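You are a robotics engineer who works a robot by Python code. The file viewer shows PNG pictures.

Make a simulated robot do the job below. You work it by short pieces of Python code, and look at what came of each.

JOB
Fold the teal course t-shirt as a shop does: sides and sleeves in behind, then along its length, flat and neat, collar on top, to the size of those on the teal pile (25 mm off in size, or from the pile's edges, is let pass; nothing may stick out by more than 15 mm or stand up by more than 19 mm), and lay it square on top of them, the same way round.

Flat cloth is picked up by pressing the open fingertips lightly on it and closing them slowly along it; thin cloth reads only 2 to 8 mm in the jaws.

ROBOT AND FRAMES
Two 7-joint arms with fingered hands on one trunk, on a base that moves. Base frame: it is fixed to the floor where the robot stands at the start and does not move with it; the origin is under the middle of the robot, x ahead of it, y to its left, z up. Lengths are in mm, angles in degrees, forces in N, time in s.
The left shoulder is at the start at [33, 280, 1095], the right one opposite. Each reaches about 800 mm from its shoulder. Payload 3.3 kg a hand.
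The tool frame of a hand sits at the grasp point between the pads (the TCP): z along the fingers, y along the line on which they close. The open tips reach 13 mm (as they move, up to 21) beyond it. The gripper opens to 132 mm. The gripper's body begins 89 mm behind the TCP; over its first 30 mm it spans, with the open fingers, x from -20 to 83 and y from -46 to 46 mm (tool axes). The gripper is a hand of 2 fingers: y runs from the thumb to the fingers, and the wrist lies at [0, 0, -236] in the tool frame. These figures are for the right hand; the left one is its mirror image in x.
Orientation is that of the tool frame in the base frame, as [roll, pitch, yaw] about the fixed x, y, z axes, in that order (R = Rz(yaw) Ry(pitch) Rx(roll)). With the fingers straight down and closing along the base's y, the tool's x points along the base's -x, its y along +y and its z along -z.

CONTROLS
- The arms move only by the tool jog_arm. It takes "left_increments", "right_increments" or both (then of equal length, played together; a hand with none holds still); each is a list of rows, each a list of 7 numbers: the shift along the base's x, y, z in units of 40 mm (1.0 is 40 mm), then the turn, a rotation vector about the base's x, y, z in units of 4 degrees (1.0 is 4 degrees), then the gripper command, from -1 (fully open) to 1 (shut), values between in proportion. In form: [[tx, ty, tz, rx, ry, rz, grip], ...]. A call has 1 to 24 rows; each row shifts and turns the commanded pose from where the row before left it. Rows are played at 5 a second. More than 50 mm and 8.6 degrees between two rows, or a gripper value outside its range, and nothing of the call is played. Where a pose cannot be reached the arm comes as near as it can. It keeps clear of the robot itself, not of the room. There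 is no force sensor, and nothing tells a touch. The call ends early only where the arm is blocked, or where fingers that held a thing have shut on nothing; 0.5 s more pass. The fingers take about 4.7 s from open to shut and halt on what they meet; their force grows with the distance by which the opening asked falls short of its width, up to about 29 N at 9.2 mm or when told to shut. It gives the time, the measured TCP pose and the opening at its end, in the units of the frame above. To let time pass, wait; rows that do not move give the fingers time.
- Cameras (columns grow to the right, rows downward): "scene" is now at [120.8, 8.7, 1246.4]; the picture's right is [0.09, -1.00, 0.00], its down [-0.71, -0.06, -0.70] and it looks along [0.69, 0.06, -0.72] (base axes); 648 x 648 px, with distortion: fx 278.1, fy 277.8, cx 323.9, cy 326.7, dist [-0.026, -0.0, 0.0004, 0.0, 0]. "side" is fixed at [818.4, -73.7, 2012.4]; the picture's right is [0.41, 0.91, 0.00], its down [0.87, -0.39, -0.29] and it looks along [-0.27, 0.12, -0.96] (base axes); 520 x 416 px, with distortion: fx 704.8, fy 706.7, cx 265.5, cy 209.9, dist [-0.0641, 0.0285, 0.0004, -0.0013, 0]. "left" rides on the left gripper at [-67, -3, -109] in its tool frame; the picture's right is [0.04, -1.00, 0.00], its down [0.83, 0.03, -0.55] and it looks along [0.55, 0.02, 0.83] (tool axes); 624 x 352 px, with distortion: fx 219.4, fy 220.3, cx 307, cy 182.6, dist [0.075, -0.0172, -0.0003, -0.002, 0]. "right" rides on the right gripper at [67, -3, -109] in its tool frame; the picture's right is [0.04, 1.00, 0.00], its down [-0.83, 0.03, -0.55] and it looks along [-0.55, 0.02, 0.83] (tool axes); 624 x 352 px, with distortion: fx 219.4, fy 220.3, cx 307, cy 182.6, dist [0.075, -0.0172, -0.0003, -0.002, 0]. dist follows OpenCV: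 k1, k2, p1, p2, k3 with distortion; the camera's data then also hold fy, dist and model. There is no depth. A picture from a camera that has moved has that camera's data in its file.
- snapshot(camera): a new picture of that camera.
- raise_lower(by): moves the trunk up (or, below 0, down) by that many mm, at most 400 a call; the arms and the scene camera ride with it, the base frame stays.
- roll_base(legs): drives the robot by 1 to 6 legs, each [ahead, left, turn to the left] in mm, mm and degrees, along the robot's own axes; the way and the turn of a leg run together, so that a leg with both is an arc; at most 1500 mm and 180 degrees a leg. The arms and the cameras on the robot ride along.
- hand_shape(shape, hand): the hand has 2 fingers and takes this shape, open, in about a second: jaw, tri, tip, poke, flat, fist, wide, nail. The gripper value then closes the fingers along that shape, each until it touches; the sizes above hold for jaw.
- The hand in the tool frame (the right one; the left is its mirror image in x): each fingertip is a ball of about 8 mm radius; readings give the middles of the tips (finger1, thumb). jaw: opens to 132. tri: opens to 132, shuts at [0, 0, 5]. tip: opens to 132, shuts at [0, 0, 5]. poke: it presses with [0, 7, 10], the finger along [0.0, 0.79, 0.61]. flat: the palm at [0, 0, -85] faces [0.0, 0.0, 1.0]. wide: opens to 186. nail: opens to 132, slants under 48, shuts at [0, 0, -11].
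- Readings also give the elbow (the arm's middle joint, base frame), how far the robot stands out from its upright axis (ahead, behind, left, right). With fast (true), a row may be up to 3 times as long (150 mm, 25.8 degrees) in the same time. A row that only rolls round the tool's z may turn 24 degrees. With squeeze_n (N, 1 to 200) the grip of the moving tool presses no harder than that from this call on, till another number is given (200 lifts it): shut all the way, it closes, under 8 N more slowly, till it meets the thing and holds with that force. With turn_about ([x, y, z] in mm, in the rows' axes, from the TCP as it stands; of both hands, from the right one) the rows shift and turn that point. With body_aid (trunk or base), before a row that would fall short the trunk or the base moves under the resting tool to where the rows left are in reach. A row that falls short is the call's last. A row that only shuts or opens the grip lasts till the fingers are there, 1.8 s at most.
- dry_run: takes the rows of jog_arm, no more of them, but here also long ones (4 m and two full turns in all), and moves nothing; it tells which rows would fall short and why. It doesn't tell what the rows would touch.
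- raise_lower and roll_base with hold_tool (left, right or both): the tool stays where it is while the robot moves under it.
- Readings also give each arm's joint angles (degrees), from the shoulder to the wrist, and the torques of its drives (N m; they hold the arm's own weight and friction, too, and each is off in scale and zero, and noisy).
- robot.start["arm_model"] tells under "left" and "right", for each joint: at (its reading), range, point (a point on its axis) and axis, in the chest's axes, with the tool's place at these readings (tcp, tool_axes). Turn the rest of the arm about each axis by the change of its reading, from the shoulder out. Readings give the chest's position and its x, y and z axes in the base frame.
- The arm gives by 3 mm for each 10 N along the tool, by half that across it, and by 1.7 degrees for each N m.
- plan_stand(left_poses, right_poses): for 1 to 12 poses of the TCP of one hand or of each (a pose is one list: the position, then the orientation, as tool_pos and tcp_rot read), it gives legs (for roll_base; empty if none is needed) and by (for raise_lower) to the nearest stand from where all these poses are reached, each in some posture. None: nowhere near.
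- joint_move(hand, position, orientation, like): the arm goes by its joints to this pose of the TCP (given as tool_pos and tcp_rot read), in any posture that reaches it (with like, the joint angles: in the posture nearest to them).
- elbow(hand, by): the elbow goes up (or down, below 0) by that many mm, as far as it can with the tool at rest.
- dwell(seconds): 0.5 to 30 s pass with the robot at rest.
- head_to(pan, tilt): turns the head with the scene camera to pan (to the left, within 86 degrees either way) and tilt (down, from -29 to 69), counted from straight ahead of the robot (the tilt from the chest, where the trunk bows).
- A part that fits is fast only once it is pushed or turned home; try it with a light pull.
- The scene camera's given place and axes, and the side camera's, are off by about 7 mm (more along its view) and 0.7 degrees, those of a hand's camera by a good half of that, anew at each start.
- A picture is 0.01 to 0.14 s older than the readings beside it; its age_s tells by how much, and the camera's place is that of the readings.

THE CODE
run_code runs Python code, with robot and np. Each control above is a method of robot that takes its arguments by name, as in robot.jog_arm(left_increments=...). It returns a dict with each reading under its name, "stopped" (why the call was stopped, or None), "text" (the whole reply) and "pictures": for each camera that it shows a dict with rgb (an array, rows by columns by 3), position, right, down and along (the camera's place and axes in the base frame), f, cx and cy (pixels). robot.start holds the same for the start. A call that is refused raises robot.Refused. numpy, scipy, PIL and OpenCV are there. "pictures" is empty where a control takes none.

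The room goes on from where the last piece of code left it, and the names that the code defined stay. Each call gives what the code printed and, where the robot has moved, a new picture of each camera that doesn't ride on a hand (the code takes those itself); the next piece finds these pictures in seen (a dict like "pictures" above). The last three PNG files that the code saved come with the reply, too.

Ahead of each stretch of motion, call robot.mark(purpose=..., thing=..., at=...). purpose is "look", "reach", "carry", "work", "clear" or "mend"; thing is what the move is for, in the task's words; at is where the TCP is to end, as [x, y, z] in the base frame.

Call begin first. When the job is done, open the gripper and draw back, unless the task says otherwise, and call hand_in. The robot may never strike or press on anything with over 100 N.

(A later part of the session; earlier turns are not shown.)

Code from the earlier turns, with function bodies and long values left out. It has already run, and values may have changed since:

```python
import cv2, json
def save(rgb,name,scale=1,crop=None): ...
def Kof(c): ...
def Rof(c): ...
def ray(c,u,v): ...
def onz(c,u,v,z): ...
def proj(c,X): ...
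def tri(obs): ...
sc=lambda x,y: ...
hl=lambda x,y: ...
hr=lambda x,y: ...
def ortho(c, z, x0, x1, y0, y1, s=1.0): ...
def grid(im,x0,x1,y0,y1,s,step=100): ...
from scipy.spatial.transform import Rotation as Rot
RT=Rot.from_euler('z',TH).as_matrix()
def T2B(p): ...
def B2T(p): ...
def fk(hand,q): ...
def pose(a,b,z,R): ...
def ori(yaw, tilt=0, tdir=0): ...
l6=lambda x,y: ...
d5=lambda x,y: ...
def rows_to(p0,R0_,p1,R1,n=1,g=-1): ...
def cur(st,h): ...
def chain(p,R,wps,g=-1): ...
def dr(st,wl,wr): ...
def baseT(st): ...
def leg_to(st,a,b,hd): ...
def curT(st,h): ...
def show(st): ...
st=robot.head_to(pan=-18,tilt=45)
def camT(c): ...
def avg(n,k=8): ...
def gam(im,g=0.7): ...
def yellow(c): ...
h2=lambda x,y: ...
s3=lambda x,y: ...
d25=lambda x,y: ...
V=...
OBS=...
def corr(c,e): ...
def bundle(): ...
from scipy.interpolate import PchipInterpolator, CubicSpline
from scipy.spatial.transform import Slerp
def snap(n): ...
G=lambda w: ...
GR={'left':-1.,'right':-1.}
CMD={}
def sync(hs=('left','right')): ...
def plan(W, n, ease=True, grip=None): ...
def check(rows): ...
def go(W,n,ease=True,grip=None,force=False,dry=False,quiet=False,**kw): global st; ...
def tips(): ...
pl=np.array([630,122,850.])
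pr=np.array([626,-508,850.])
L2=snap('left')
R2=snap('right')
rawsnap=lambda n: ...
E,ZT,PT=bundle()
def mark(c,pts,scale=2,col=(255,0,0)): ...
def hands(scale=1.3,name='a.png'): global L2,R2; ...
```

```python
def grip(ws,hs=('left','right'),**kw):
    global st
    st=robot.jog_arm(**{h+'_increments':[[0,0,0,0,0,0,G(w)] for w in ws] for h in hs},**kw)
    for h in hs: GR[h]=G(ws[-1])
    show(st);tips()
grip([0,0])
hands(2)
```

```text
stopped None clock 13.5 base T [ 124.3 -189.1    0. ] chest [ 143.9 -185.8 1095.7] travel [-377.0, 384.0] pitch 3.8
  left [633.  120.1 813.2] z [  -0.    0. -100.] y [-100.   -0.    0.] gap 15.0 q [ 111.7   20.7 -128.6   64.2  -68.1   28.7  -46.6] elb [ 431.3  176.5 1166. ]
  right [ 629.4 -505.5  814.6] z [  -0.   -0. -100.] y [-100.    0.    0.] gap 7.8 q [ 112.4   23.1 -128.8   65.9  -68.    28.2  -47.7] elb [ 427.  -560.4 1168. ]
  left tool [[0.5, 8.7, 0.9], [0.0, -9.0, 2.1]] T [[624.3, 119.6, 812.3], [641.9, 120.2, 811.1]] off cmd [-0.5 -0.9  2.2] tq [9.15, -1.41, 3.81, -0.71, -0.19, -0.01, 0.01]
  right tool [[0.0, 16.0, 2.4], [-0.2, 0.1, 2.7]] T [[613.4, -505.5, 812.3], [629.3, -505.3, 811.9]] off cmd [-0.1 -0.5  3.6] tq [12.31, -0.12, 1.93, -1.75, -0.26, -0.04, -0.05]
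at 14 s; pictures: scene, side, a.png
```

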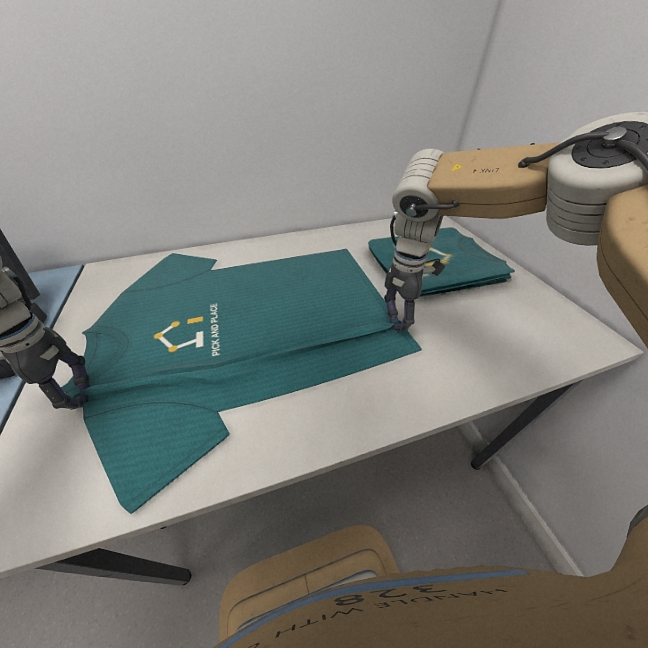

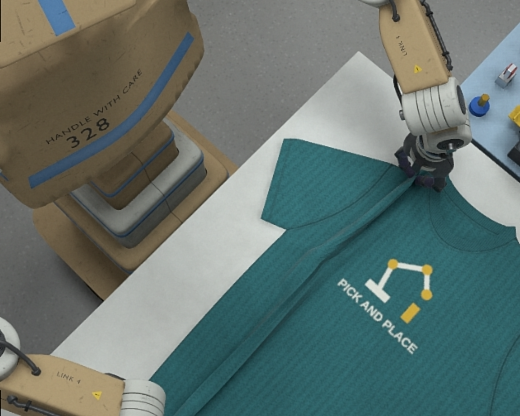

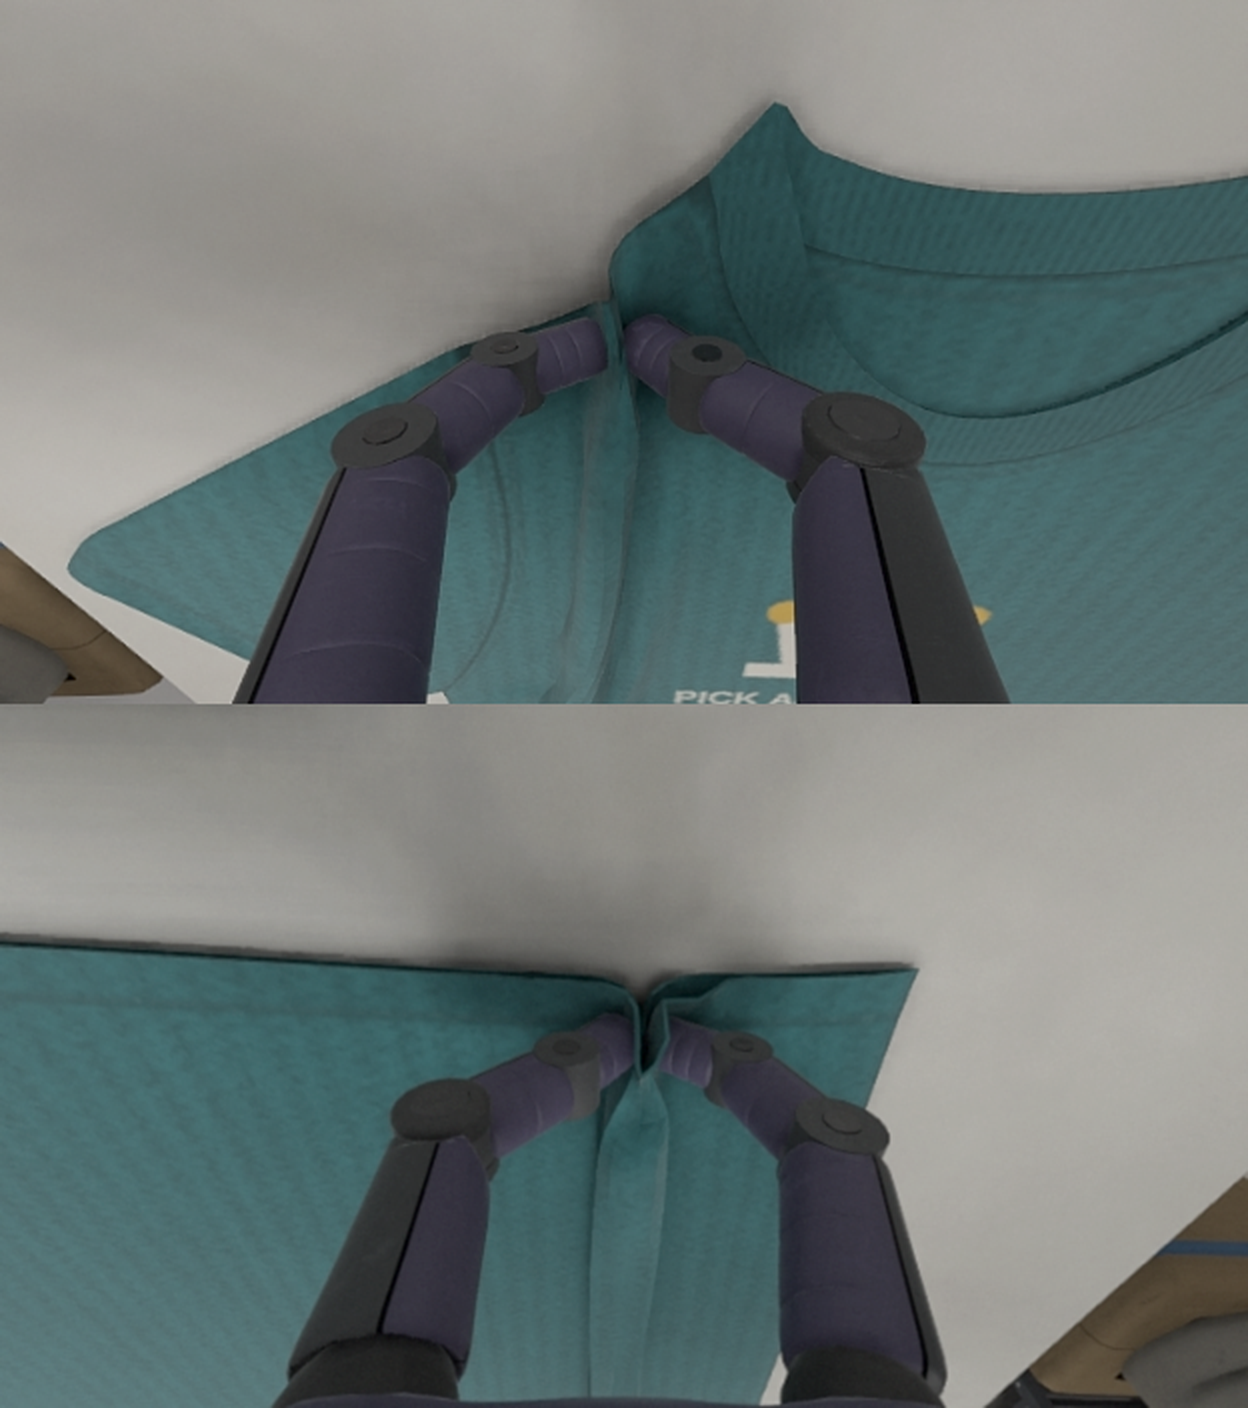

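```python
robot.mark(purpose='work',thing='teal t-shirt: lift by the fold line to turn it face down',at=list(T2B([420,123,1340])))
st=robot.raise_lower(by=270);show(st);sync();tips()
hands(1.5)
```

```text
stopped None clock 17.5 base T [ 124.3 -189.1    0. ] chest [ 133.5 -186.2 1363.6] travel [-647.0, 114.0] pitch 0.4
  left [ 633.9  120.1 1081.5] z [  -0.    0. -100.] y [-100.   -0.    0.] gap 13.3 q [ 103.4   18.9 -120.3   53.5  -76.2   25.1  -55.7] elb [ 425.6  165.9 1416. ]
  right [ 630.1 -506.1 1081.2] z [  -0.   -0. -100.] y [-100.   -0.    0.] gap 7.6 q [ 103.5   21.4 -119.7   54.9  -76.5   24.2  -56.8] elb [ 422.7 -549.9 1416. ]
  left tool [[0.1, 7.0, 1.8], [-0.2, -9.9, 2.0]] T [[626.9, 120.0, 1079.7], [643.8, 120.3, 1079.5]] off cmd [0. 0. 0.] tq [11.22, -1.49, 4.58, -0.8, -0.24, -0.12, 0.0]
  right tool [[0.0, 16.0, 2.4], [-0.2, 0.1, 2.7]] T [[614.1, -506.1, 1078.9], [630.0, -505.9, 1078.5]] off cmd [0. 0. 0.] tq [17.18, 0.85, 3.19, -1.99, -0.18, -0.16, -0.03]
at 18 s; pictures: scene, side, a.png
```

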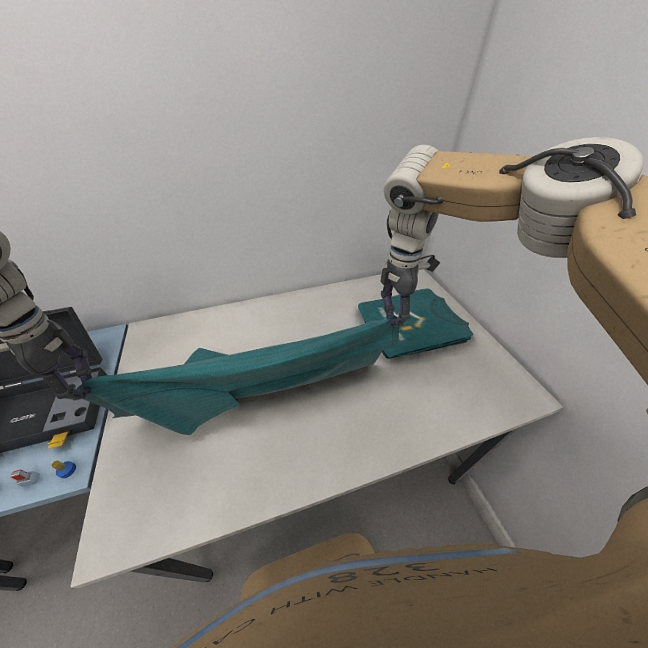

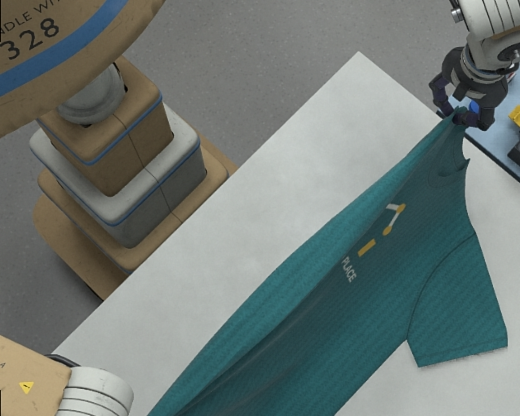

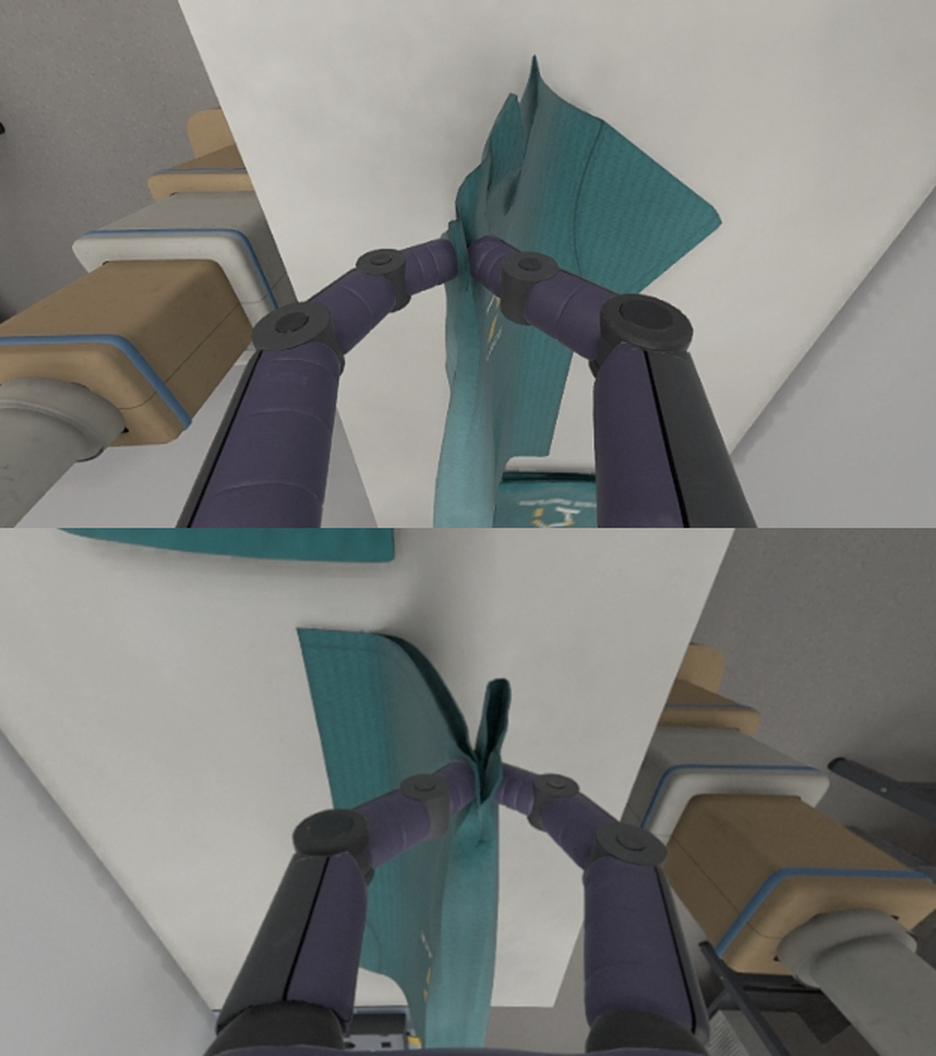

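```python
def vortho(c,a,b0,b1,z0,z1,s=1.0):
    zs=np.arange(z1,z0,-1/s);ys=np.arange(b1,b0,-1/s)
    Z,Y=np.meshgrid(zs,ys,indexing='ij')
    uv=proj(c,np.stack([np.full(Z.size,a),Y.ravel(),Z.ravel()],1)).astype(np.float32)
    return grid(cv2.remap(np.asarray(c['rgb']).astype(np.uint8),uv[:,0].reshape(Z.shape),uv[:,1].reshape(Z.shape),cv2.INTER_CUBIC),z0,z1,b0,b1,s)
S2=snap('scene');D2=snap('side')
save(gam(np.vstack([vortho(S2,632,-600,250,750,1150,1.5),vortho(D2,632,-600,250,750,1150,1.5)]),.8),'a.png')
bl,br=123,-509
W={'left':[([560,bl,1230],ori(90)),([420,bl,1345],ori(90))],'right':[([560,br,1230],ori(90)),([420,br,1345],ori(90))]}
go(W,18,dry=True)
```

```text
{'left': (np.float64(24.7), np.float64(0.0)), 'right': (np.float64(24.8), np.float64(0.0))} every row is in reach
at 18 s; pictures: scene, side, a.png
```

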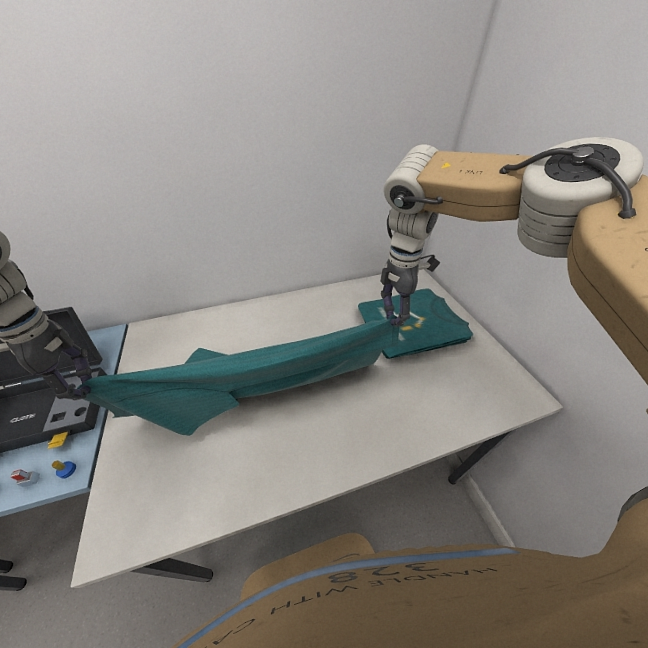

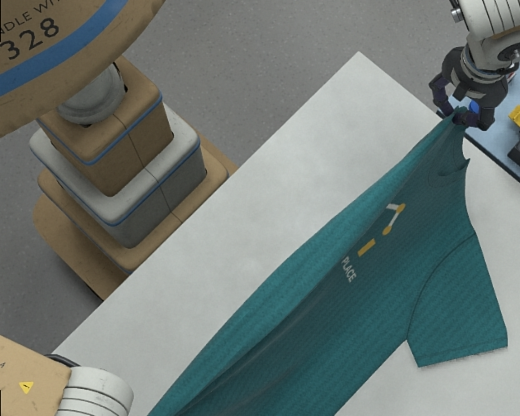

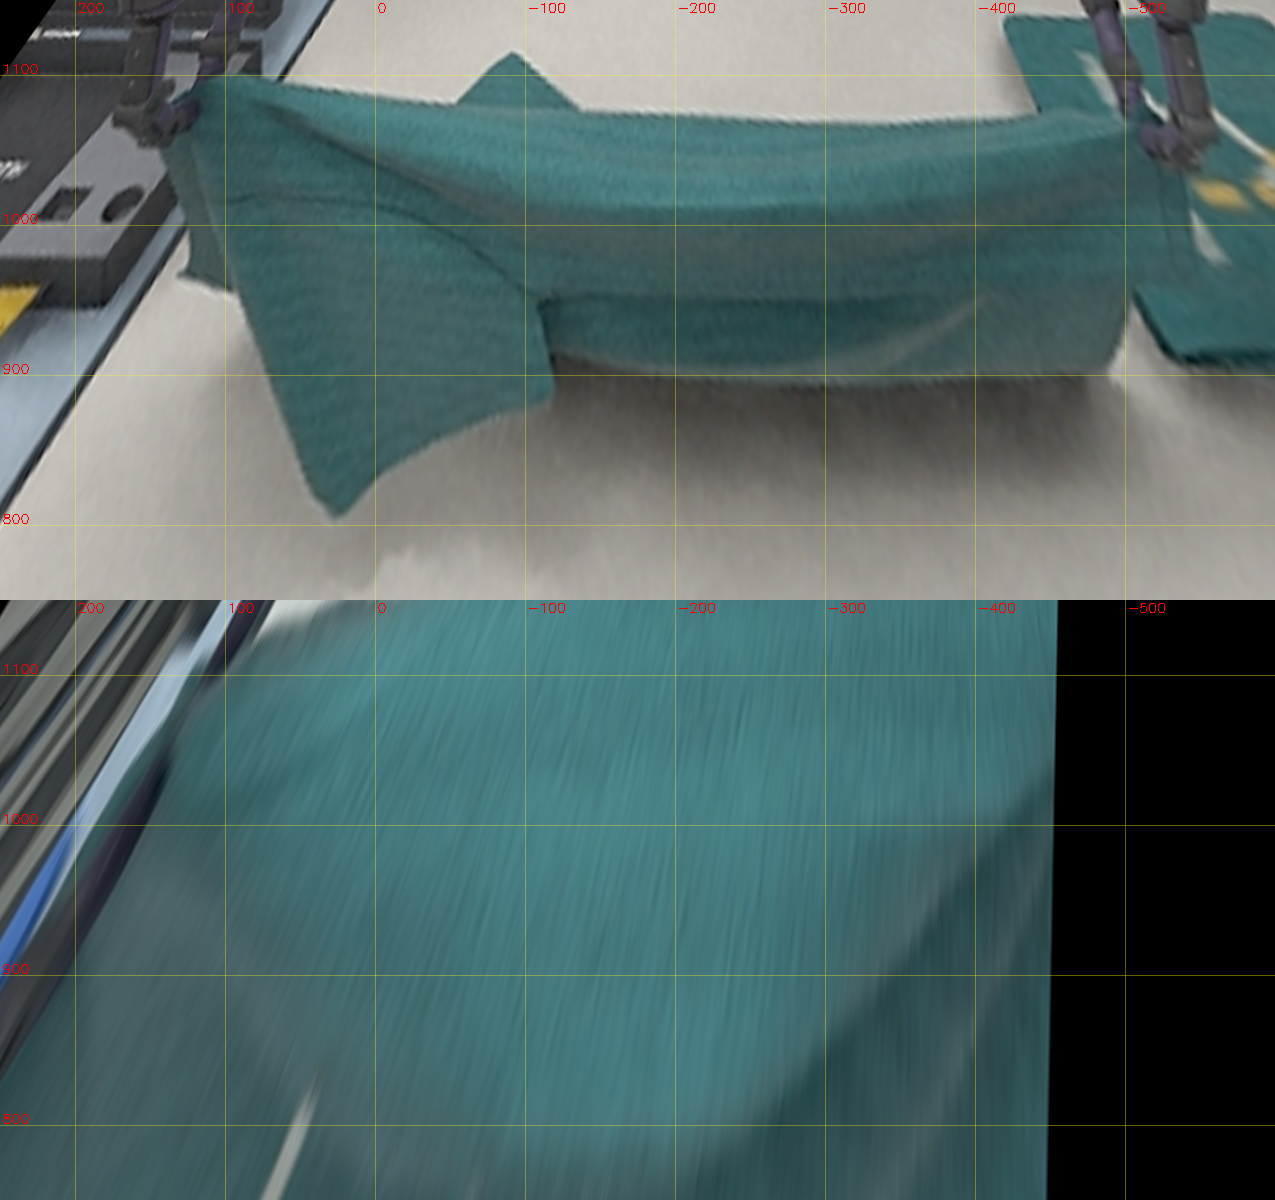

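```python
bl,br=123.5,-509.5
W={'left':[([560,bl,1230],ori(90)),([420,bl,1345],ori(90))],'right':[([560,br,1230],ori(90)),([420,br,1345],ori(90))]}
go(W,20);tips()
hands(1.5)
D2=snap('side')
save(gam(vortho(D2,420,-600,250,750,1400,1.5),.8),'b.png')
```

```text
{'left': (np.float64(21.8), np.float64(0.0)), 'right': (np.float64(22.0), np.float64(0.0))} every row is in reach
stopped None clock 22.8 base T [ 124.3 -189.1    0. ] chest [ 129.8 -186.1 1365.1] travel [-647.0, 114.0] pitch 0.3
  left [ 418.7  123.5 1345.3] z [  -0.    0. -100.] y [-100.   -0.    0.] gap 13.1 q [ 167.1   32.1 -133.9  110.1  -81.3   58.1  -33.4] elb [ 223.5  232.1 1612. ]
  right [ 419.2 -508.6 1345.8] z [   0.    0. -100.] y [-100.   -0.   -0.] gap 7.6 q [ 168.6   32.5 -137.3  109.6  -81.3   58.   -36.4] elb [ 218.4 -606.5 1613. ]
  left tool [[0.2, 7.0, 1.1], [-0.2, -9.9, 2.0]] T [[411.7, 123.3, 1344.2], [428.5, 123.7, 1343.3]] off cmd [-1.3  0.   0.3] tq [3.98, -5.58, 3.7, -3.18, -0.22, -0.08, -0.04]
  right tool [[0.0, 16.0, 2.4], [-0.2, 0.1, 2.7]] T [[403.2, -508.6, 1343.4], [419.1, -508.4, 1343.1]] off cmd [-0.8  0.9  0.8] tq [6.73, -3.12, 2.36, -4.33, -0.12, -0.12, -0.09]
at 23 s; pictures: scene, side, a.png, b.png
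```

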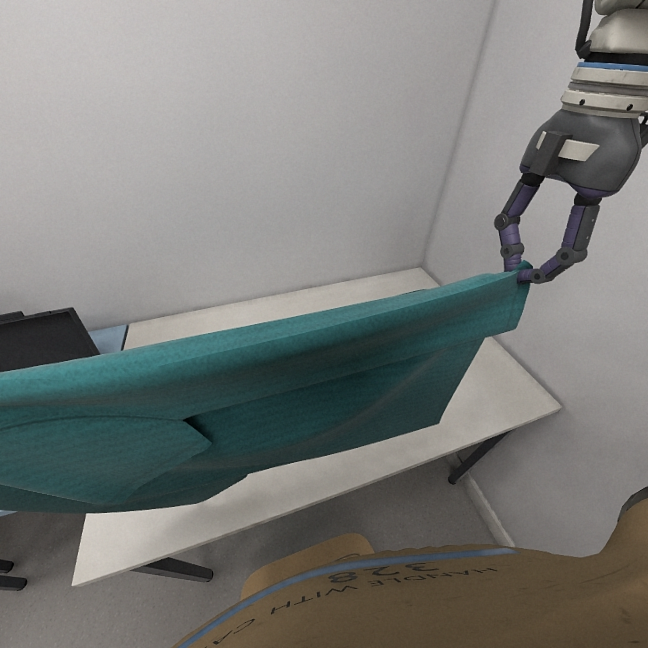

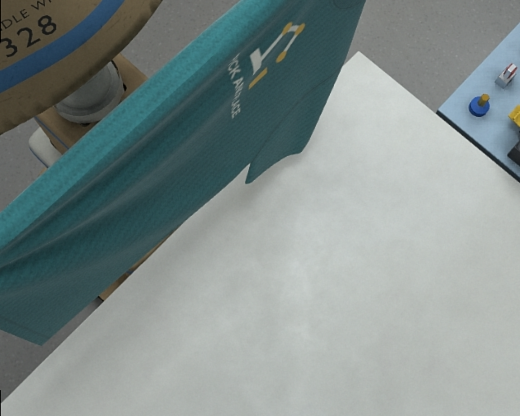

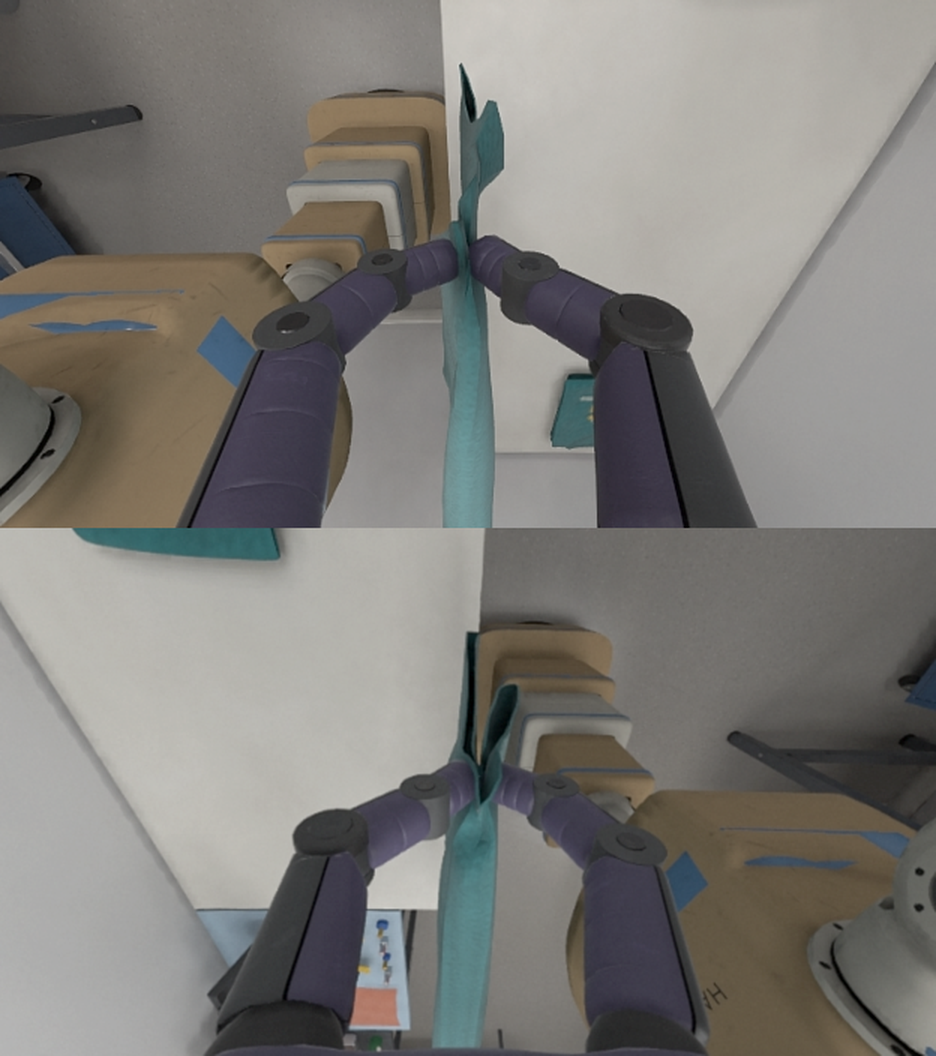

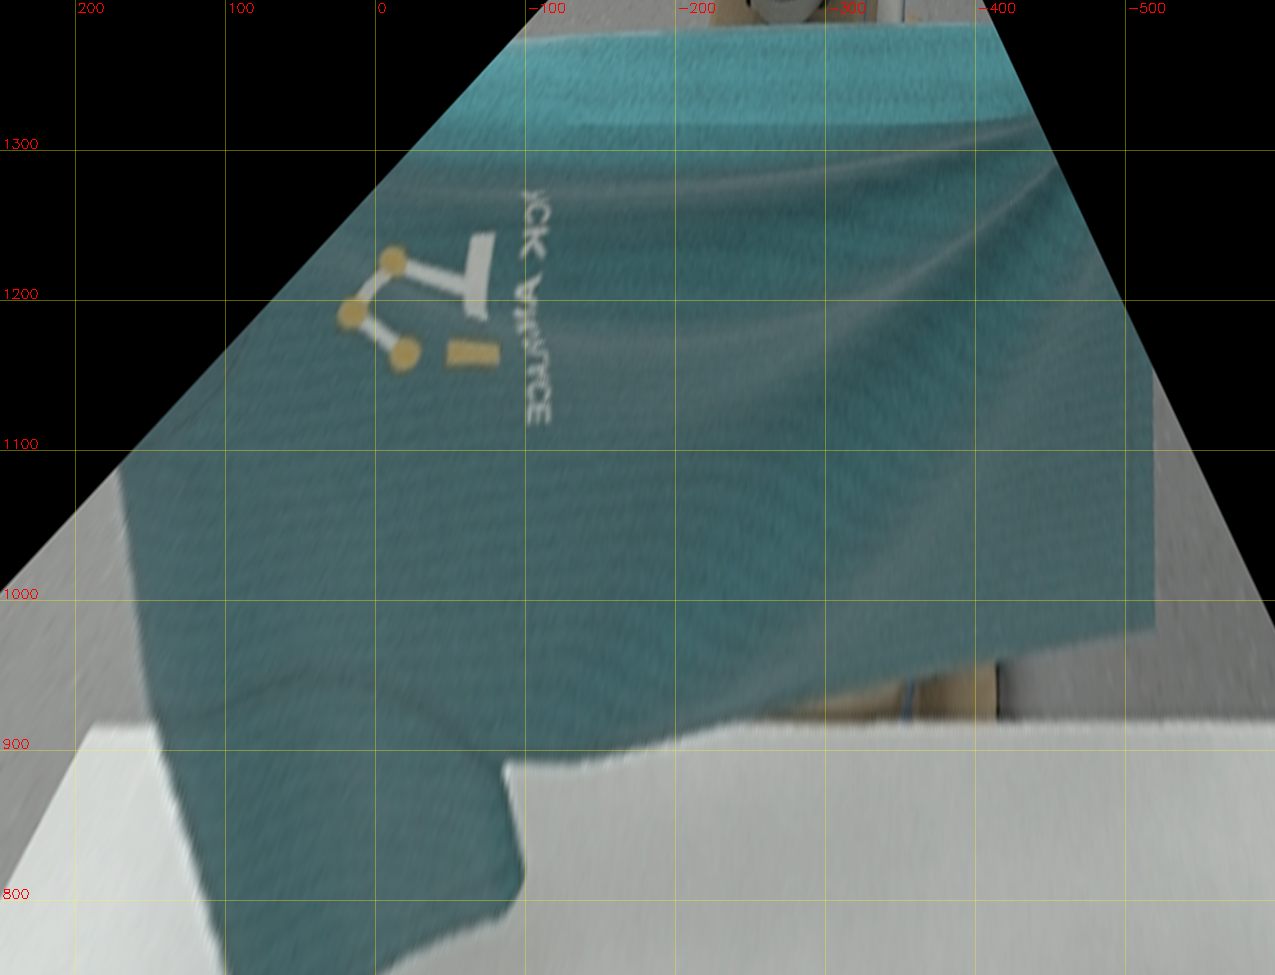

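```python
L2=snap('left');D2=snap('side');S2=snap('scene')
save(gam(L2['rgb']),'a.png',8,(280,30,360,170));save(gam(D2['rgb']),'b.png',8,(220,100,340,210))
```

```text
at 24 s; pictures: a.png, b.png
```

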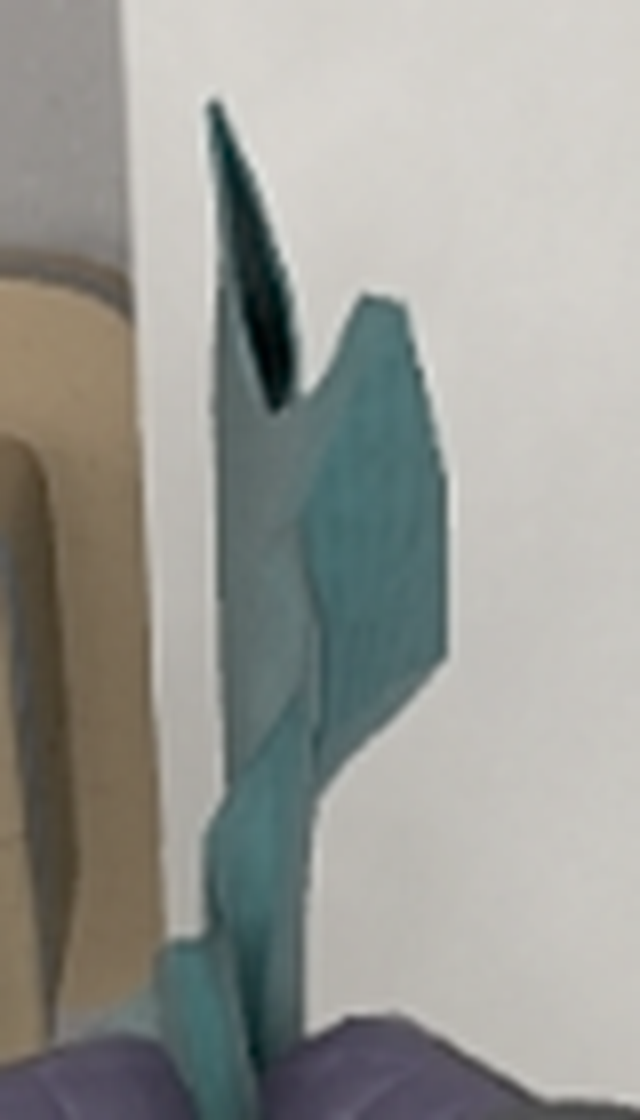

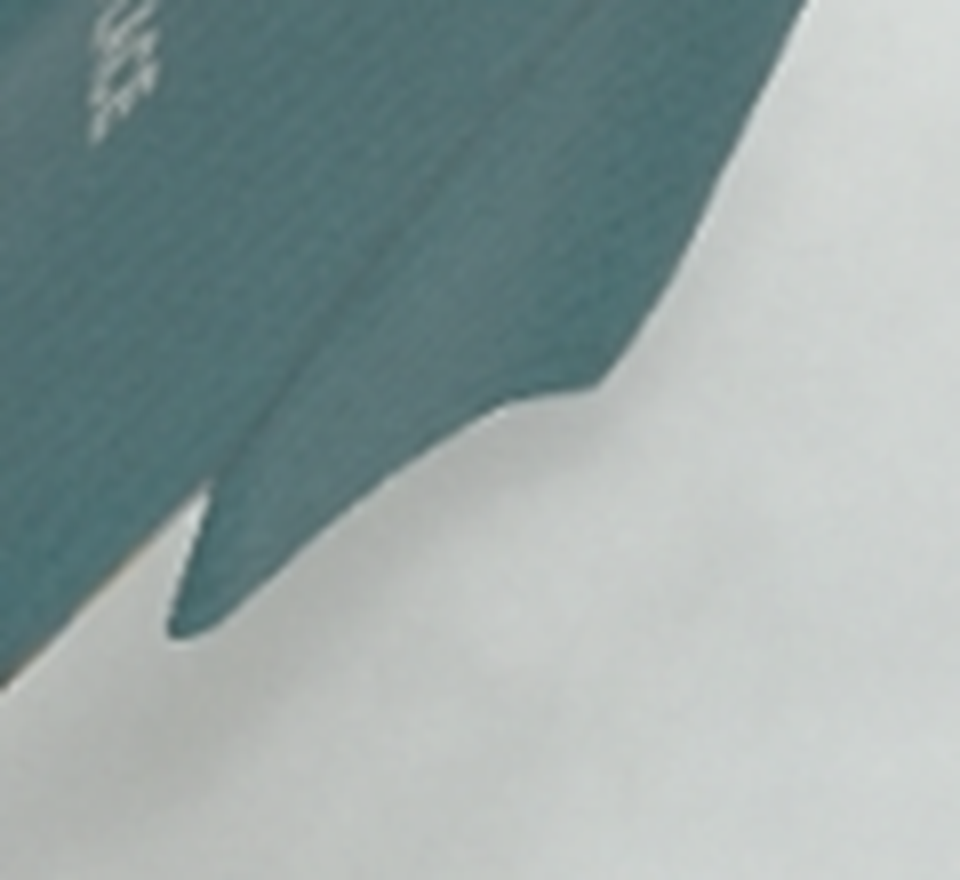

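```python
print(tri([(L2,280+385/8-.5,30+297/8-.5),(D2,220+598/8-.5,100+385/8-.5)]))
print(tri([(L2,280+447/8-.5,30+655/8-.5),(D2,220+175/8-.5,100+638/8-.5)]))
for z in (800,820,840): print(onz(D2,220+598/8-.5,100+385/8-.5,z),onz(L2,280+385/8-.5,30+297/8-.5,z))
def both(pts,bl,br): return {'left':[([a,bl,z],ori(90,t)) for a,z,t in pts],'right':[([a,br,z],ori(90,t)) for a,z,t in pts]}
go(both([(470,1310,0),(560,1250,5),(660,1165,12),(715,1095,20)],bl,br),20,dry=True)
```

```text
(array([440.3,  79.5, 681.8]), [41.7, 41.7])
(array([446.2, -47.9, 751.6]), [63.2, 63.2])
[434.5  16.4 800. ] [466.1 116.5 800. ]
[439.3   9.7 820. ] [464.7 118.7 820. ]
[444.1   3.1 840. ] [463.3 120.9 840. ]
{'left': (np.float64(23.9), np.float64(2.1)), 'right': (np.float64(23.9), np.float64(2.1))} every row is in reach
at 24 s; pictures: scene, side
```

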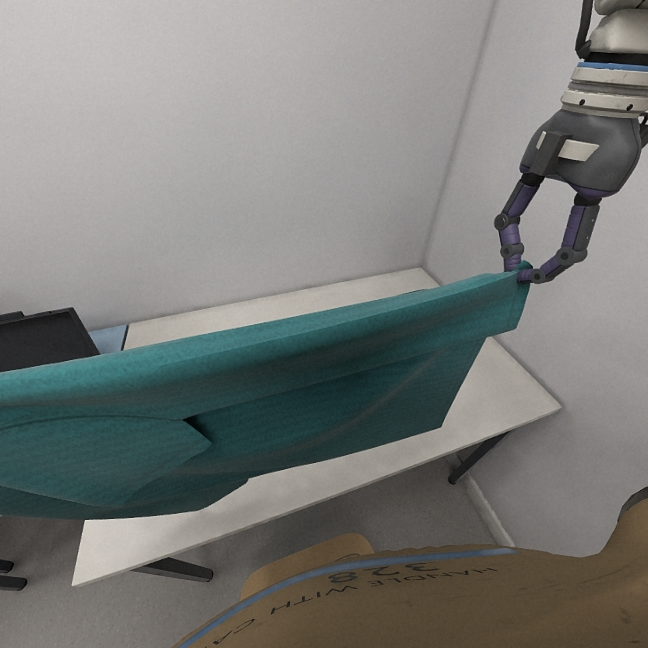

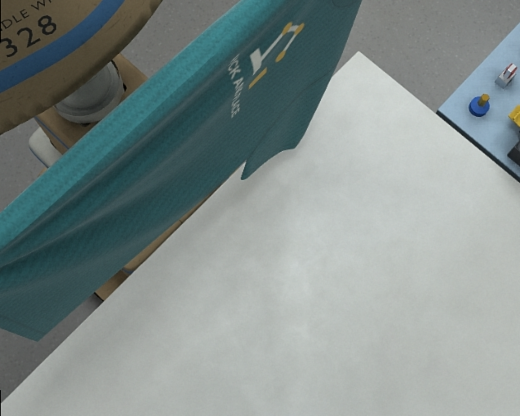

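```python
S2=corr(camT(seen['scene']),E['scene']);D2=corr(camT(seen['side']),E['side'])
print(tri([(S2,199,511),(D2,294.5,148)]),tri([(S2,248,481),(D2,242,179.5)]),tri([(S2,443,427),(D2,37,340)]))
save(gam(S2['rgb']),'a.png',4,(0,380,330,560))
```

```text
(array([440. ,   6.3, 819.2]), [3.3, 3.3]) (array([ 436.4, -120.4,  909.7]), [0.5, 0.5]) (array([ 398.4, -526.2,  959.3]), [6.1, 6.1])
at 24 s; pictures: a.png
```

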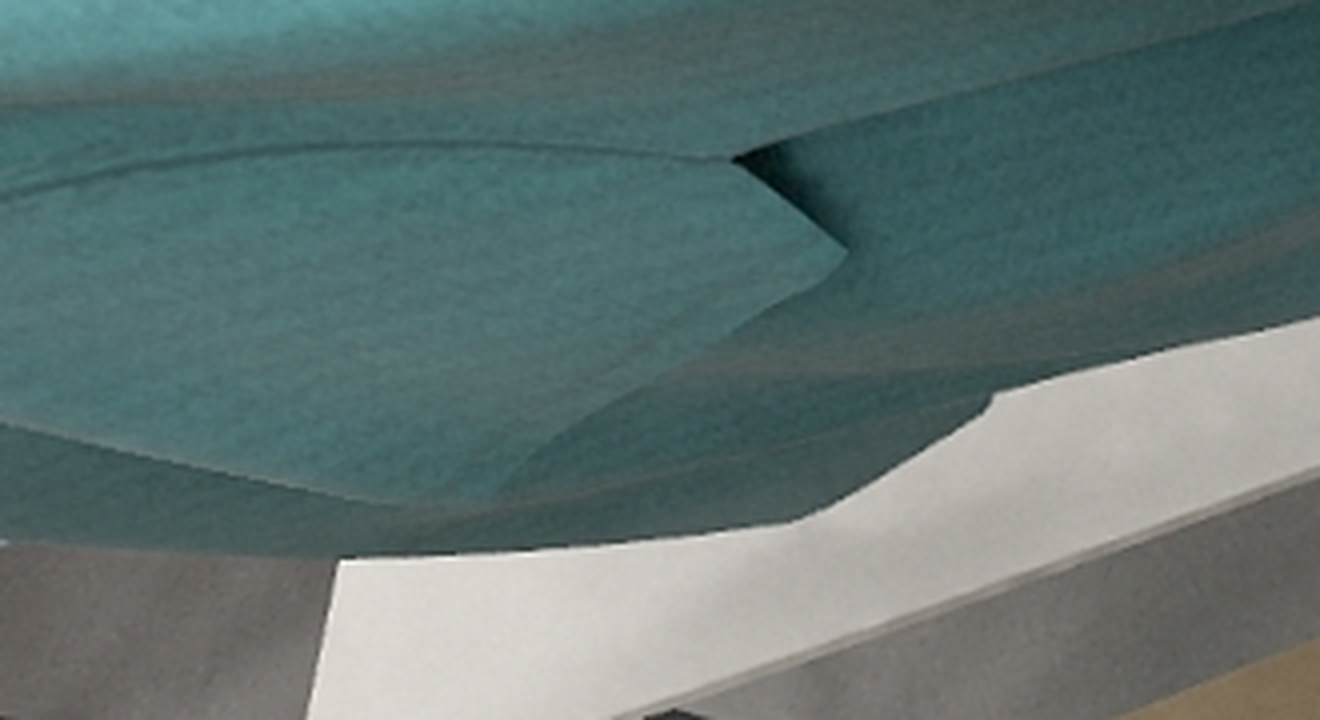

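```python
for t in (0,-12,-25):
  for a in (380,345):
    print(t,a,end=' ')
    go(both([(a+15,1340,t*.7),(a,1315,t),(a+5,1270,t),(440,1225,t/2),(560,1160,5),(660,1085,15)],bl,br),24,dry=True)
```

```text
0 380 {'left': (np.float64(23.6), np.float64(1.7)), 'right': (np.float64(23.6), np.float64(1.7))} every row is in reach
0 345 {'left': (np.float64(28.3), np.float64(1.9)), 'right': (np.float64(28.3), np.float64(1.9))} left hand would fall short: row 3, 4 (row 3: joint 1, 5 at its end (1 is at the shoulder); short by 6.0 mm and 0.0 degrees; another posture of the arm reaches the last pose; with body_aid the robot looks for a place from which the rows are in reach) | right hand would fall short: row 3, 4 (row 3: joint 1, 5 at its end (1 is at the shoulder); short by 19.0 mm and 0.0 degrees; another posture of the arm reaches the last pose; with body_aid the robot looks for a place from which the rows are in reach)
-12 380 {'left': (np.float64(24.4), np.float64(3.4)), 'right': (np.float64(24.4), np.float64(3.4))} every row is in reach
-12 345 {'left': (np.float64(28.3), np.float64(3.1)), 'right': (np.float64(28.3), np.float64(3.1))} left hand would fall short: row 4 (row 4: joint 1, 5 at its end (1 is at the shoulder); short by 10.0 mm and 1.0 degrees; another posture of the arm reaches the last pose; with body_aid the robot looks for a place from which the rows are in reach) | right hand would fall short: row 3, 4 (row 3: joint 1, 5 at its end (1 is at the shoulder); short by 14.0 mm and 2.0 degrees; another posture of the arm reaches the last pose; with body_aid the robot looks for a place from which the rows are in reach)
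-25 380 {'left': (np.float64(27.5), np.float64(4.9)), 'right': (np.float64(27.5), np.float64(4.9))} left hand would fall short: row 6 (row 6: joint 3, 5 at its end (1 is at the shoulder); short by 5.0 mm and 3.0 degrees; another posture of the arm reaches the last pose; with body_aid the robot looks for a place from which the rows are in reach) | right hand would fall short: row 5, 6 (row 5: joint 3, 5 at its end (1 is at the shoulder); short by 7.0 mm and 4.0 degrees; another posture of the arm reaches the last pose; with body_aid the robot looks for a place from which the rows are in reach)
-25 345 {'left': (np.float64(30.4), np.float64(5.2)), 'right': (np.float64(30.4), np.float64(5.2))} right hand would fall short: row 5 (row 5: joint 1, 3, 5 at its end (1 is at the shoulder); short by 4.0 mm and 2.0 degrees; another posture of the arm reaches the last pose; with body_aid the robot looks for a place from which the rows are in reach)
at 24 s; pictures: scene, side
```

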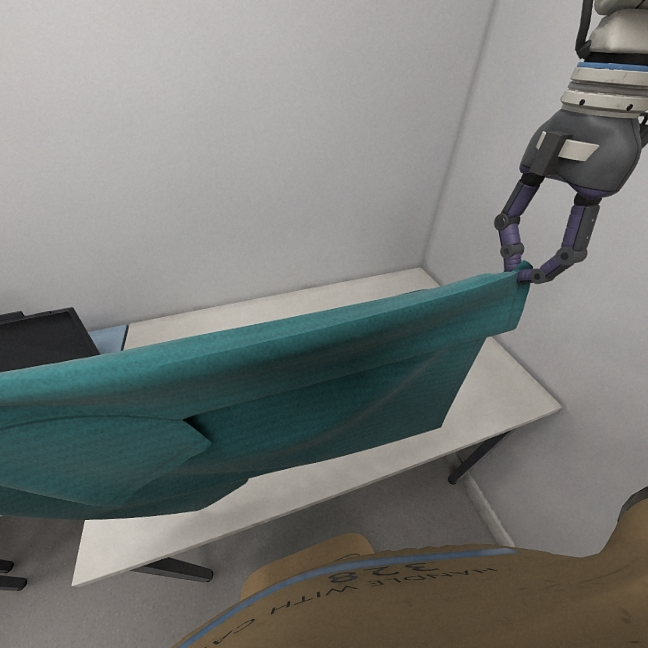

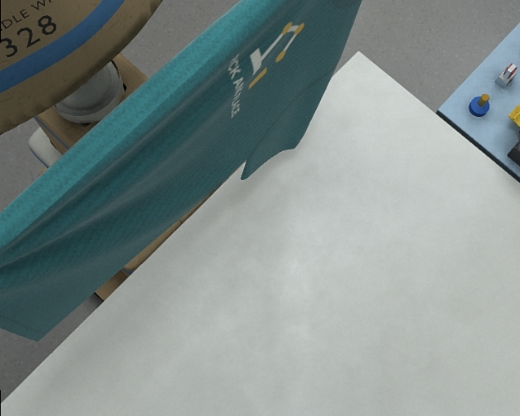

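```python
robot.mark(purpose='work',thing='teal t-shirt: lay it face down with the first side folded in',at=list(T2B([895,123,818])))
W=both([(365,1338,-13),(346,1312,-18),(350,1275,-14),(405,1238,-5),(520,1180,3),(620,1095,12),(680,1035,20)],bl,br)
ok=go(W,24,dry=True)
if ok:
    go(W,24);tips();hands(1.5)
```

```text
{'left': (np.float64(30.4), np.float64(4.7)), 'right': (np.float64(30.4), np.float64(4.7))} every row is in reach
{'left': (np.float64(30.4), np.float64(4.7)), 'right': (np.float64(30.4), np.float64(4.7))} every row is in reach
stopped None clock 29.4 base T [ 124.3 -189.1    0. ] chest [ 133.  -186.  1365.1] travel [-647.0, 114.0] pitch 0.4
  left [ 678.   123.2 1035.9] z [ 34.   0. -94.] y [-94.  -0. -34.] gap 12.3 q [ 102.6   29.2 -126.8   77.1  -49.1    1.7  -39.2] elb [ 409.1  216.4 1407. ]
  right [ 678.1 -508.8 1035.1] z [ 34.  -0. -94.] y [-94.  -0. -34.] gap 7.6 q [ 101.4   31.8 -124.4   76.5  -50.2    0.9  -42.6] elb [ 404.8 -599.9 1401. ]
  left tool [[0.0, 6.3, 0.8], [-0.2, -9.9, 2.0]] T [[672.4, 123.2, 1033.0], [688.0, 123.4, 1037.4]] off cmd [-2.  -0.3  0.9] tq [10.44, -0.61, 5.77, -1.06, 0.36, -0.34, -0.02]
  right tool [[0.0, 16.0, 2.4], [-0.2, 0.1, 2.7]] T [[663.9, -508.8, 1027.3], [678.9, -508.6, 1032.5]] off cmd [-1.9  0.7  0.1] tq [15.68, 0.68, 4.05, -2.1, 0.32, -0.45, -0.02]
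at 29 s; pictures: scene, side, a.png
```

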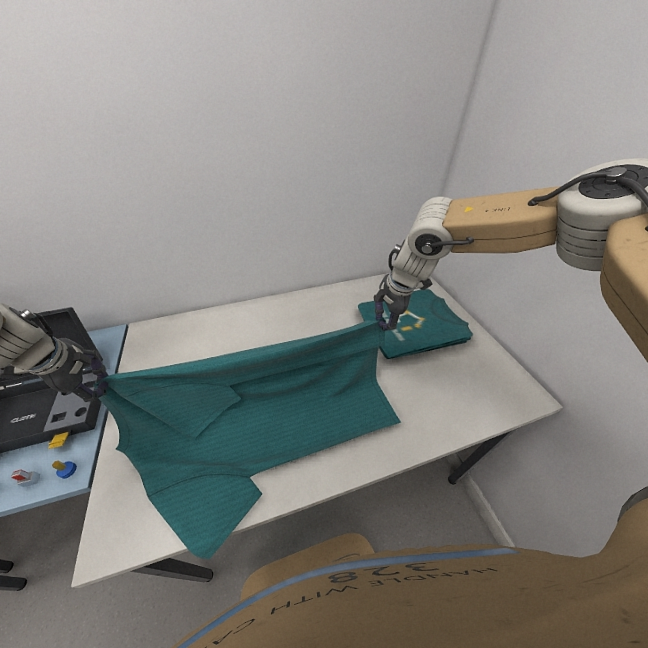

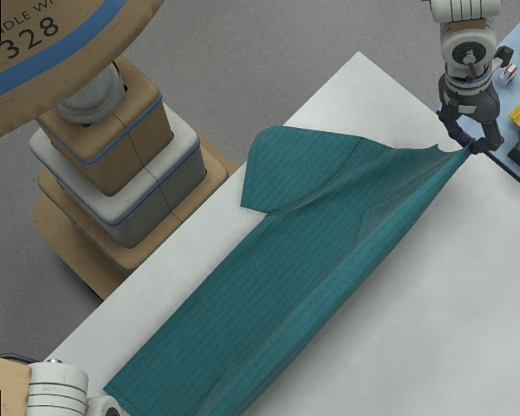

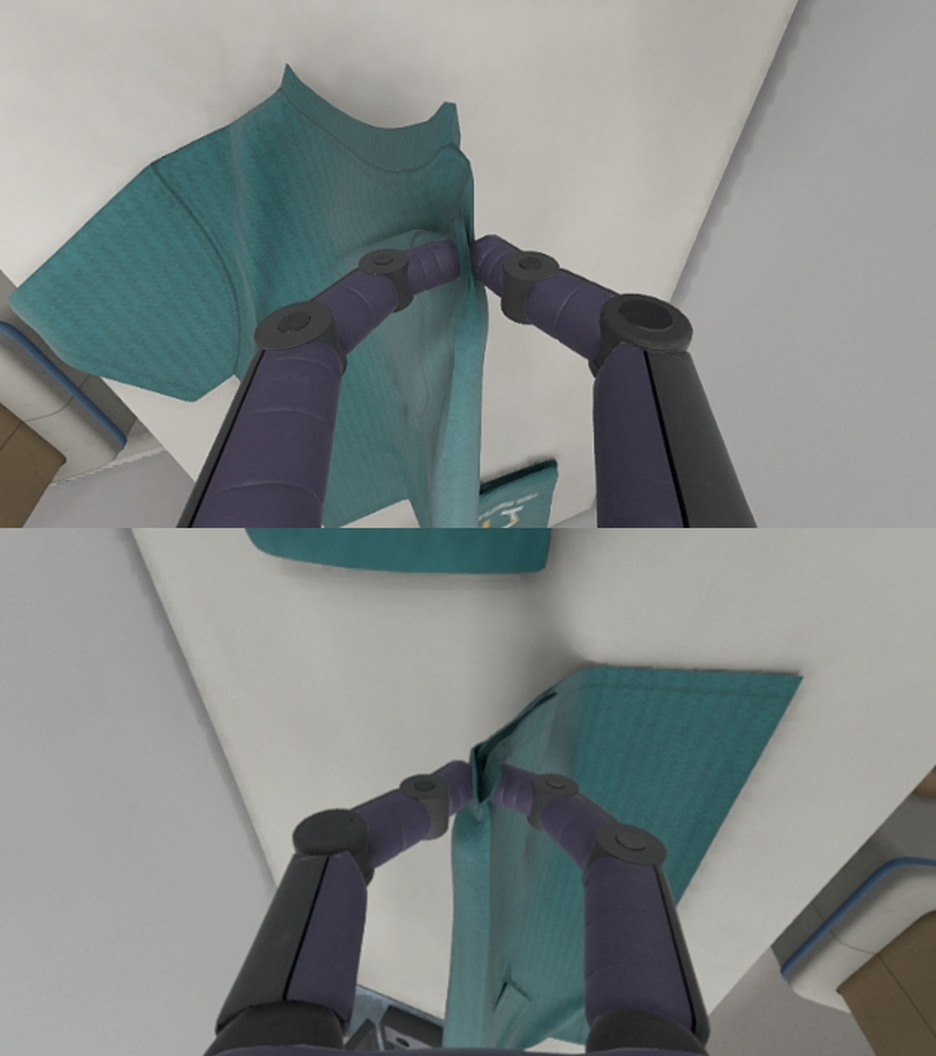

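```python
B=(330,1080,-1020,280)
def top(names=('scene','side'),z=803,B=B,s=1.15,f='ab'):
    global CS
    CS={}
    for n,k in zip(names,f):
        CS[n]=snap(n); save(grid(gam(ortho(CS[n],z,*B,s=s),.8),*B,s),k+'.png')
top()
def tst(a0,H,wl,wr):
    # test poses as if the base stood at a0 (heading 0) and the trunk at H (roughly: no bow)
    da=baseT(st)[0]-a0; dz=(384-st['trunk travel left (down, up)'][1])-H
    W={}
    if wl:W['left']=[(np.array(p)+[da,0,dz],R) for p,R in wl]
    if wr:W['right']=[(np.array(p)+[da,0,dz],R) for p,R in wr]
    rows,_=plan(W,24,False); print(a0,H,check(rows)[1][70:])
for a0,H in ((170,0),(170,-60),(200,0)):
    W=both([(780,930,28),(885,822,33)],bl,br);tst(a0,H,W['left'],W['right'])
    for yaw in (90,0):
        tst(a0,H,[([600,60,900],ori(yaw)),([420,0,811],ori(yaw))],[([600,-500,900],ori(yaw)),([530,-500,811],ori(yaw))])
```

```text
170 0 1), np.float64(0.6))} left hand would fall short: row 24 (row 24: joint 3 at its end (1 is at the shoulder); short by 23.0 mm and 0.0 degrees; the last pose is in reach with the trunk moved by -50.0 mm; with body_aid the robot looks for a place from which the rows are in reach) | right hand would fall short: row 24 (row 24: joint 3 at its end (1 is at the shoulder); short by 24.0 mm and 0.0 degrees; the last pose is in reach with the trunk moved by -50.0 mm; with body_aid the robot looks for a place from which the rows are in reach)
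170 0 2), np.float64(1.7))} every row is in reach
170 0 8), np.float64(5.6))} every row is in reach
170 -60 6), np.float64(0.6))} left hand would fall short: row 24 (row 24: joint 3 at its end (1 is at the shoulder); short by 24.0 mm and 0.0 degrees; another posture of the arm reaches the last pose; with body_aid the robot looks for a place from which the rows are in reach) | right hand would fall short: row 24 (row 24: joint 3 at its end (1 is at the shoulder); short by 24.0 mm and 0.0 degrees; another posture of the arm reaches the last pose; with body_aid the robot looks for a place from which the rows are in reach)
170 -60 2), np.float64(1.6))} every row is in reach
170 -60 7), np.float64(5.6))} every row is in reach
200 0 1), np.float64(0.6))} every row is in reach
200 0 6), np.float64(1.6))} left hand would fall short: row 24 (row 24: joint 4 at its end (1 is at the shoulder); short by 22.0 mm and 0.0 degrees; the last pose is in reach with the trunk moved by 50.0 mm; with body_aid the robot looks for a place from which the rows are in reach)
200 0 9), np.float64(5.6))} left hand would fall short: row 24 (row 24: joint 3, 4 at its end (1 is at the shoulder); short by 12.0 mm and 0.0 degrees; the last pose is in reach with the trunk moved by 50.0 mm; with body_aid the robot looks for a place from which the rows are in reach)
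at 35 s; pictures: scene, side, a.png, b.png
```

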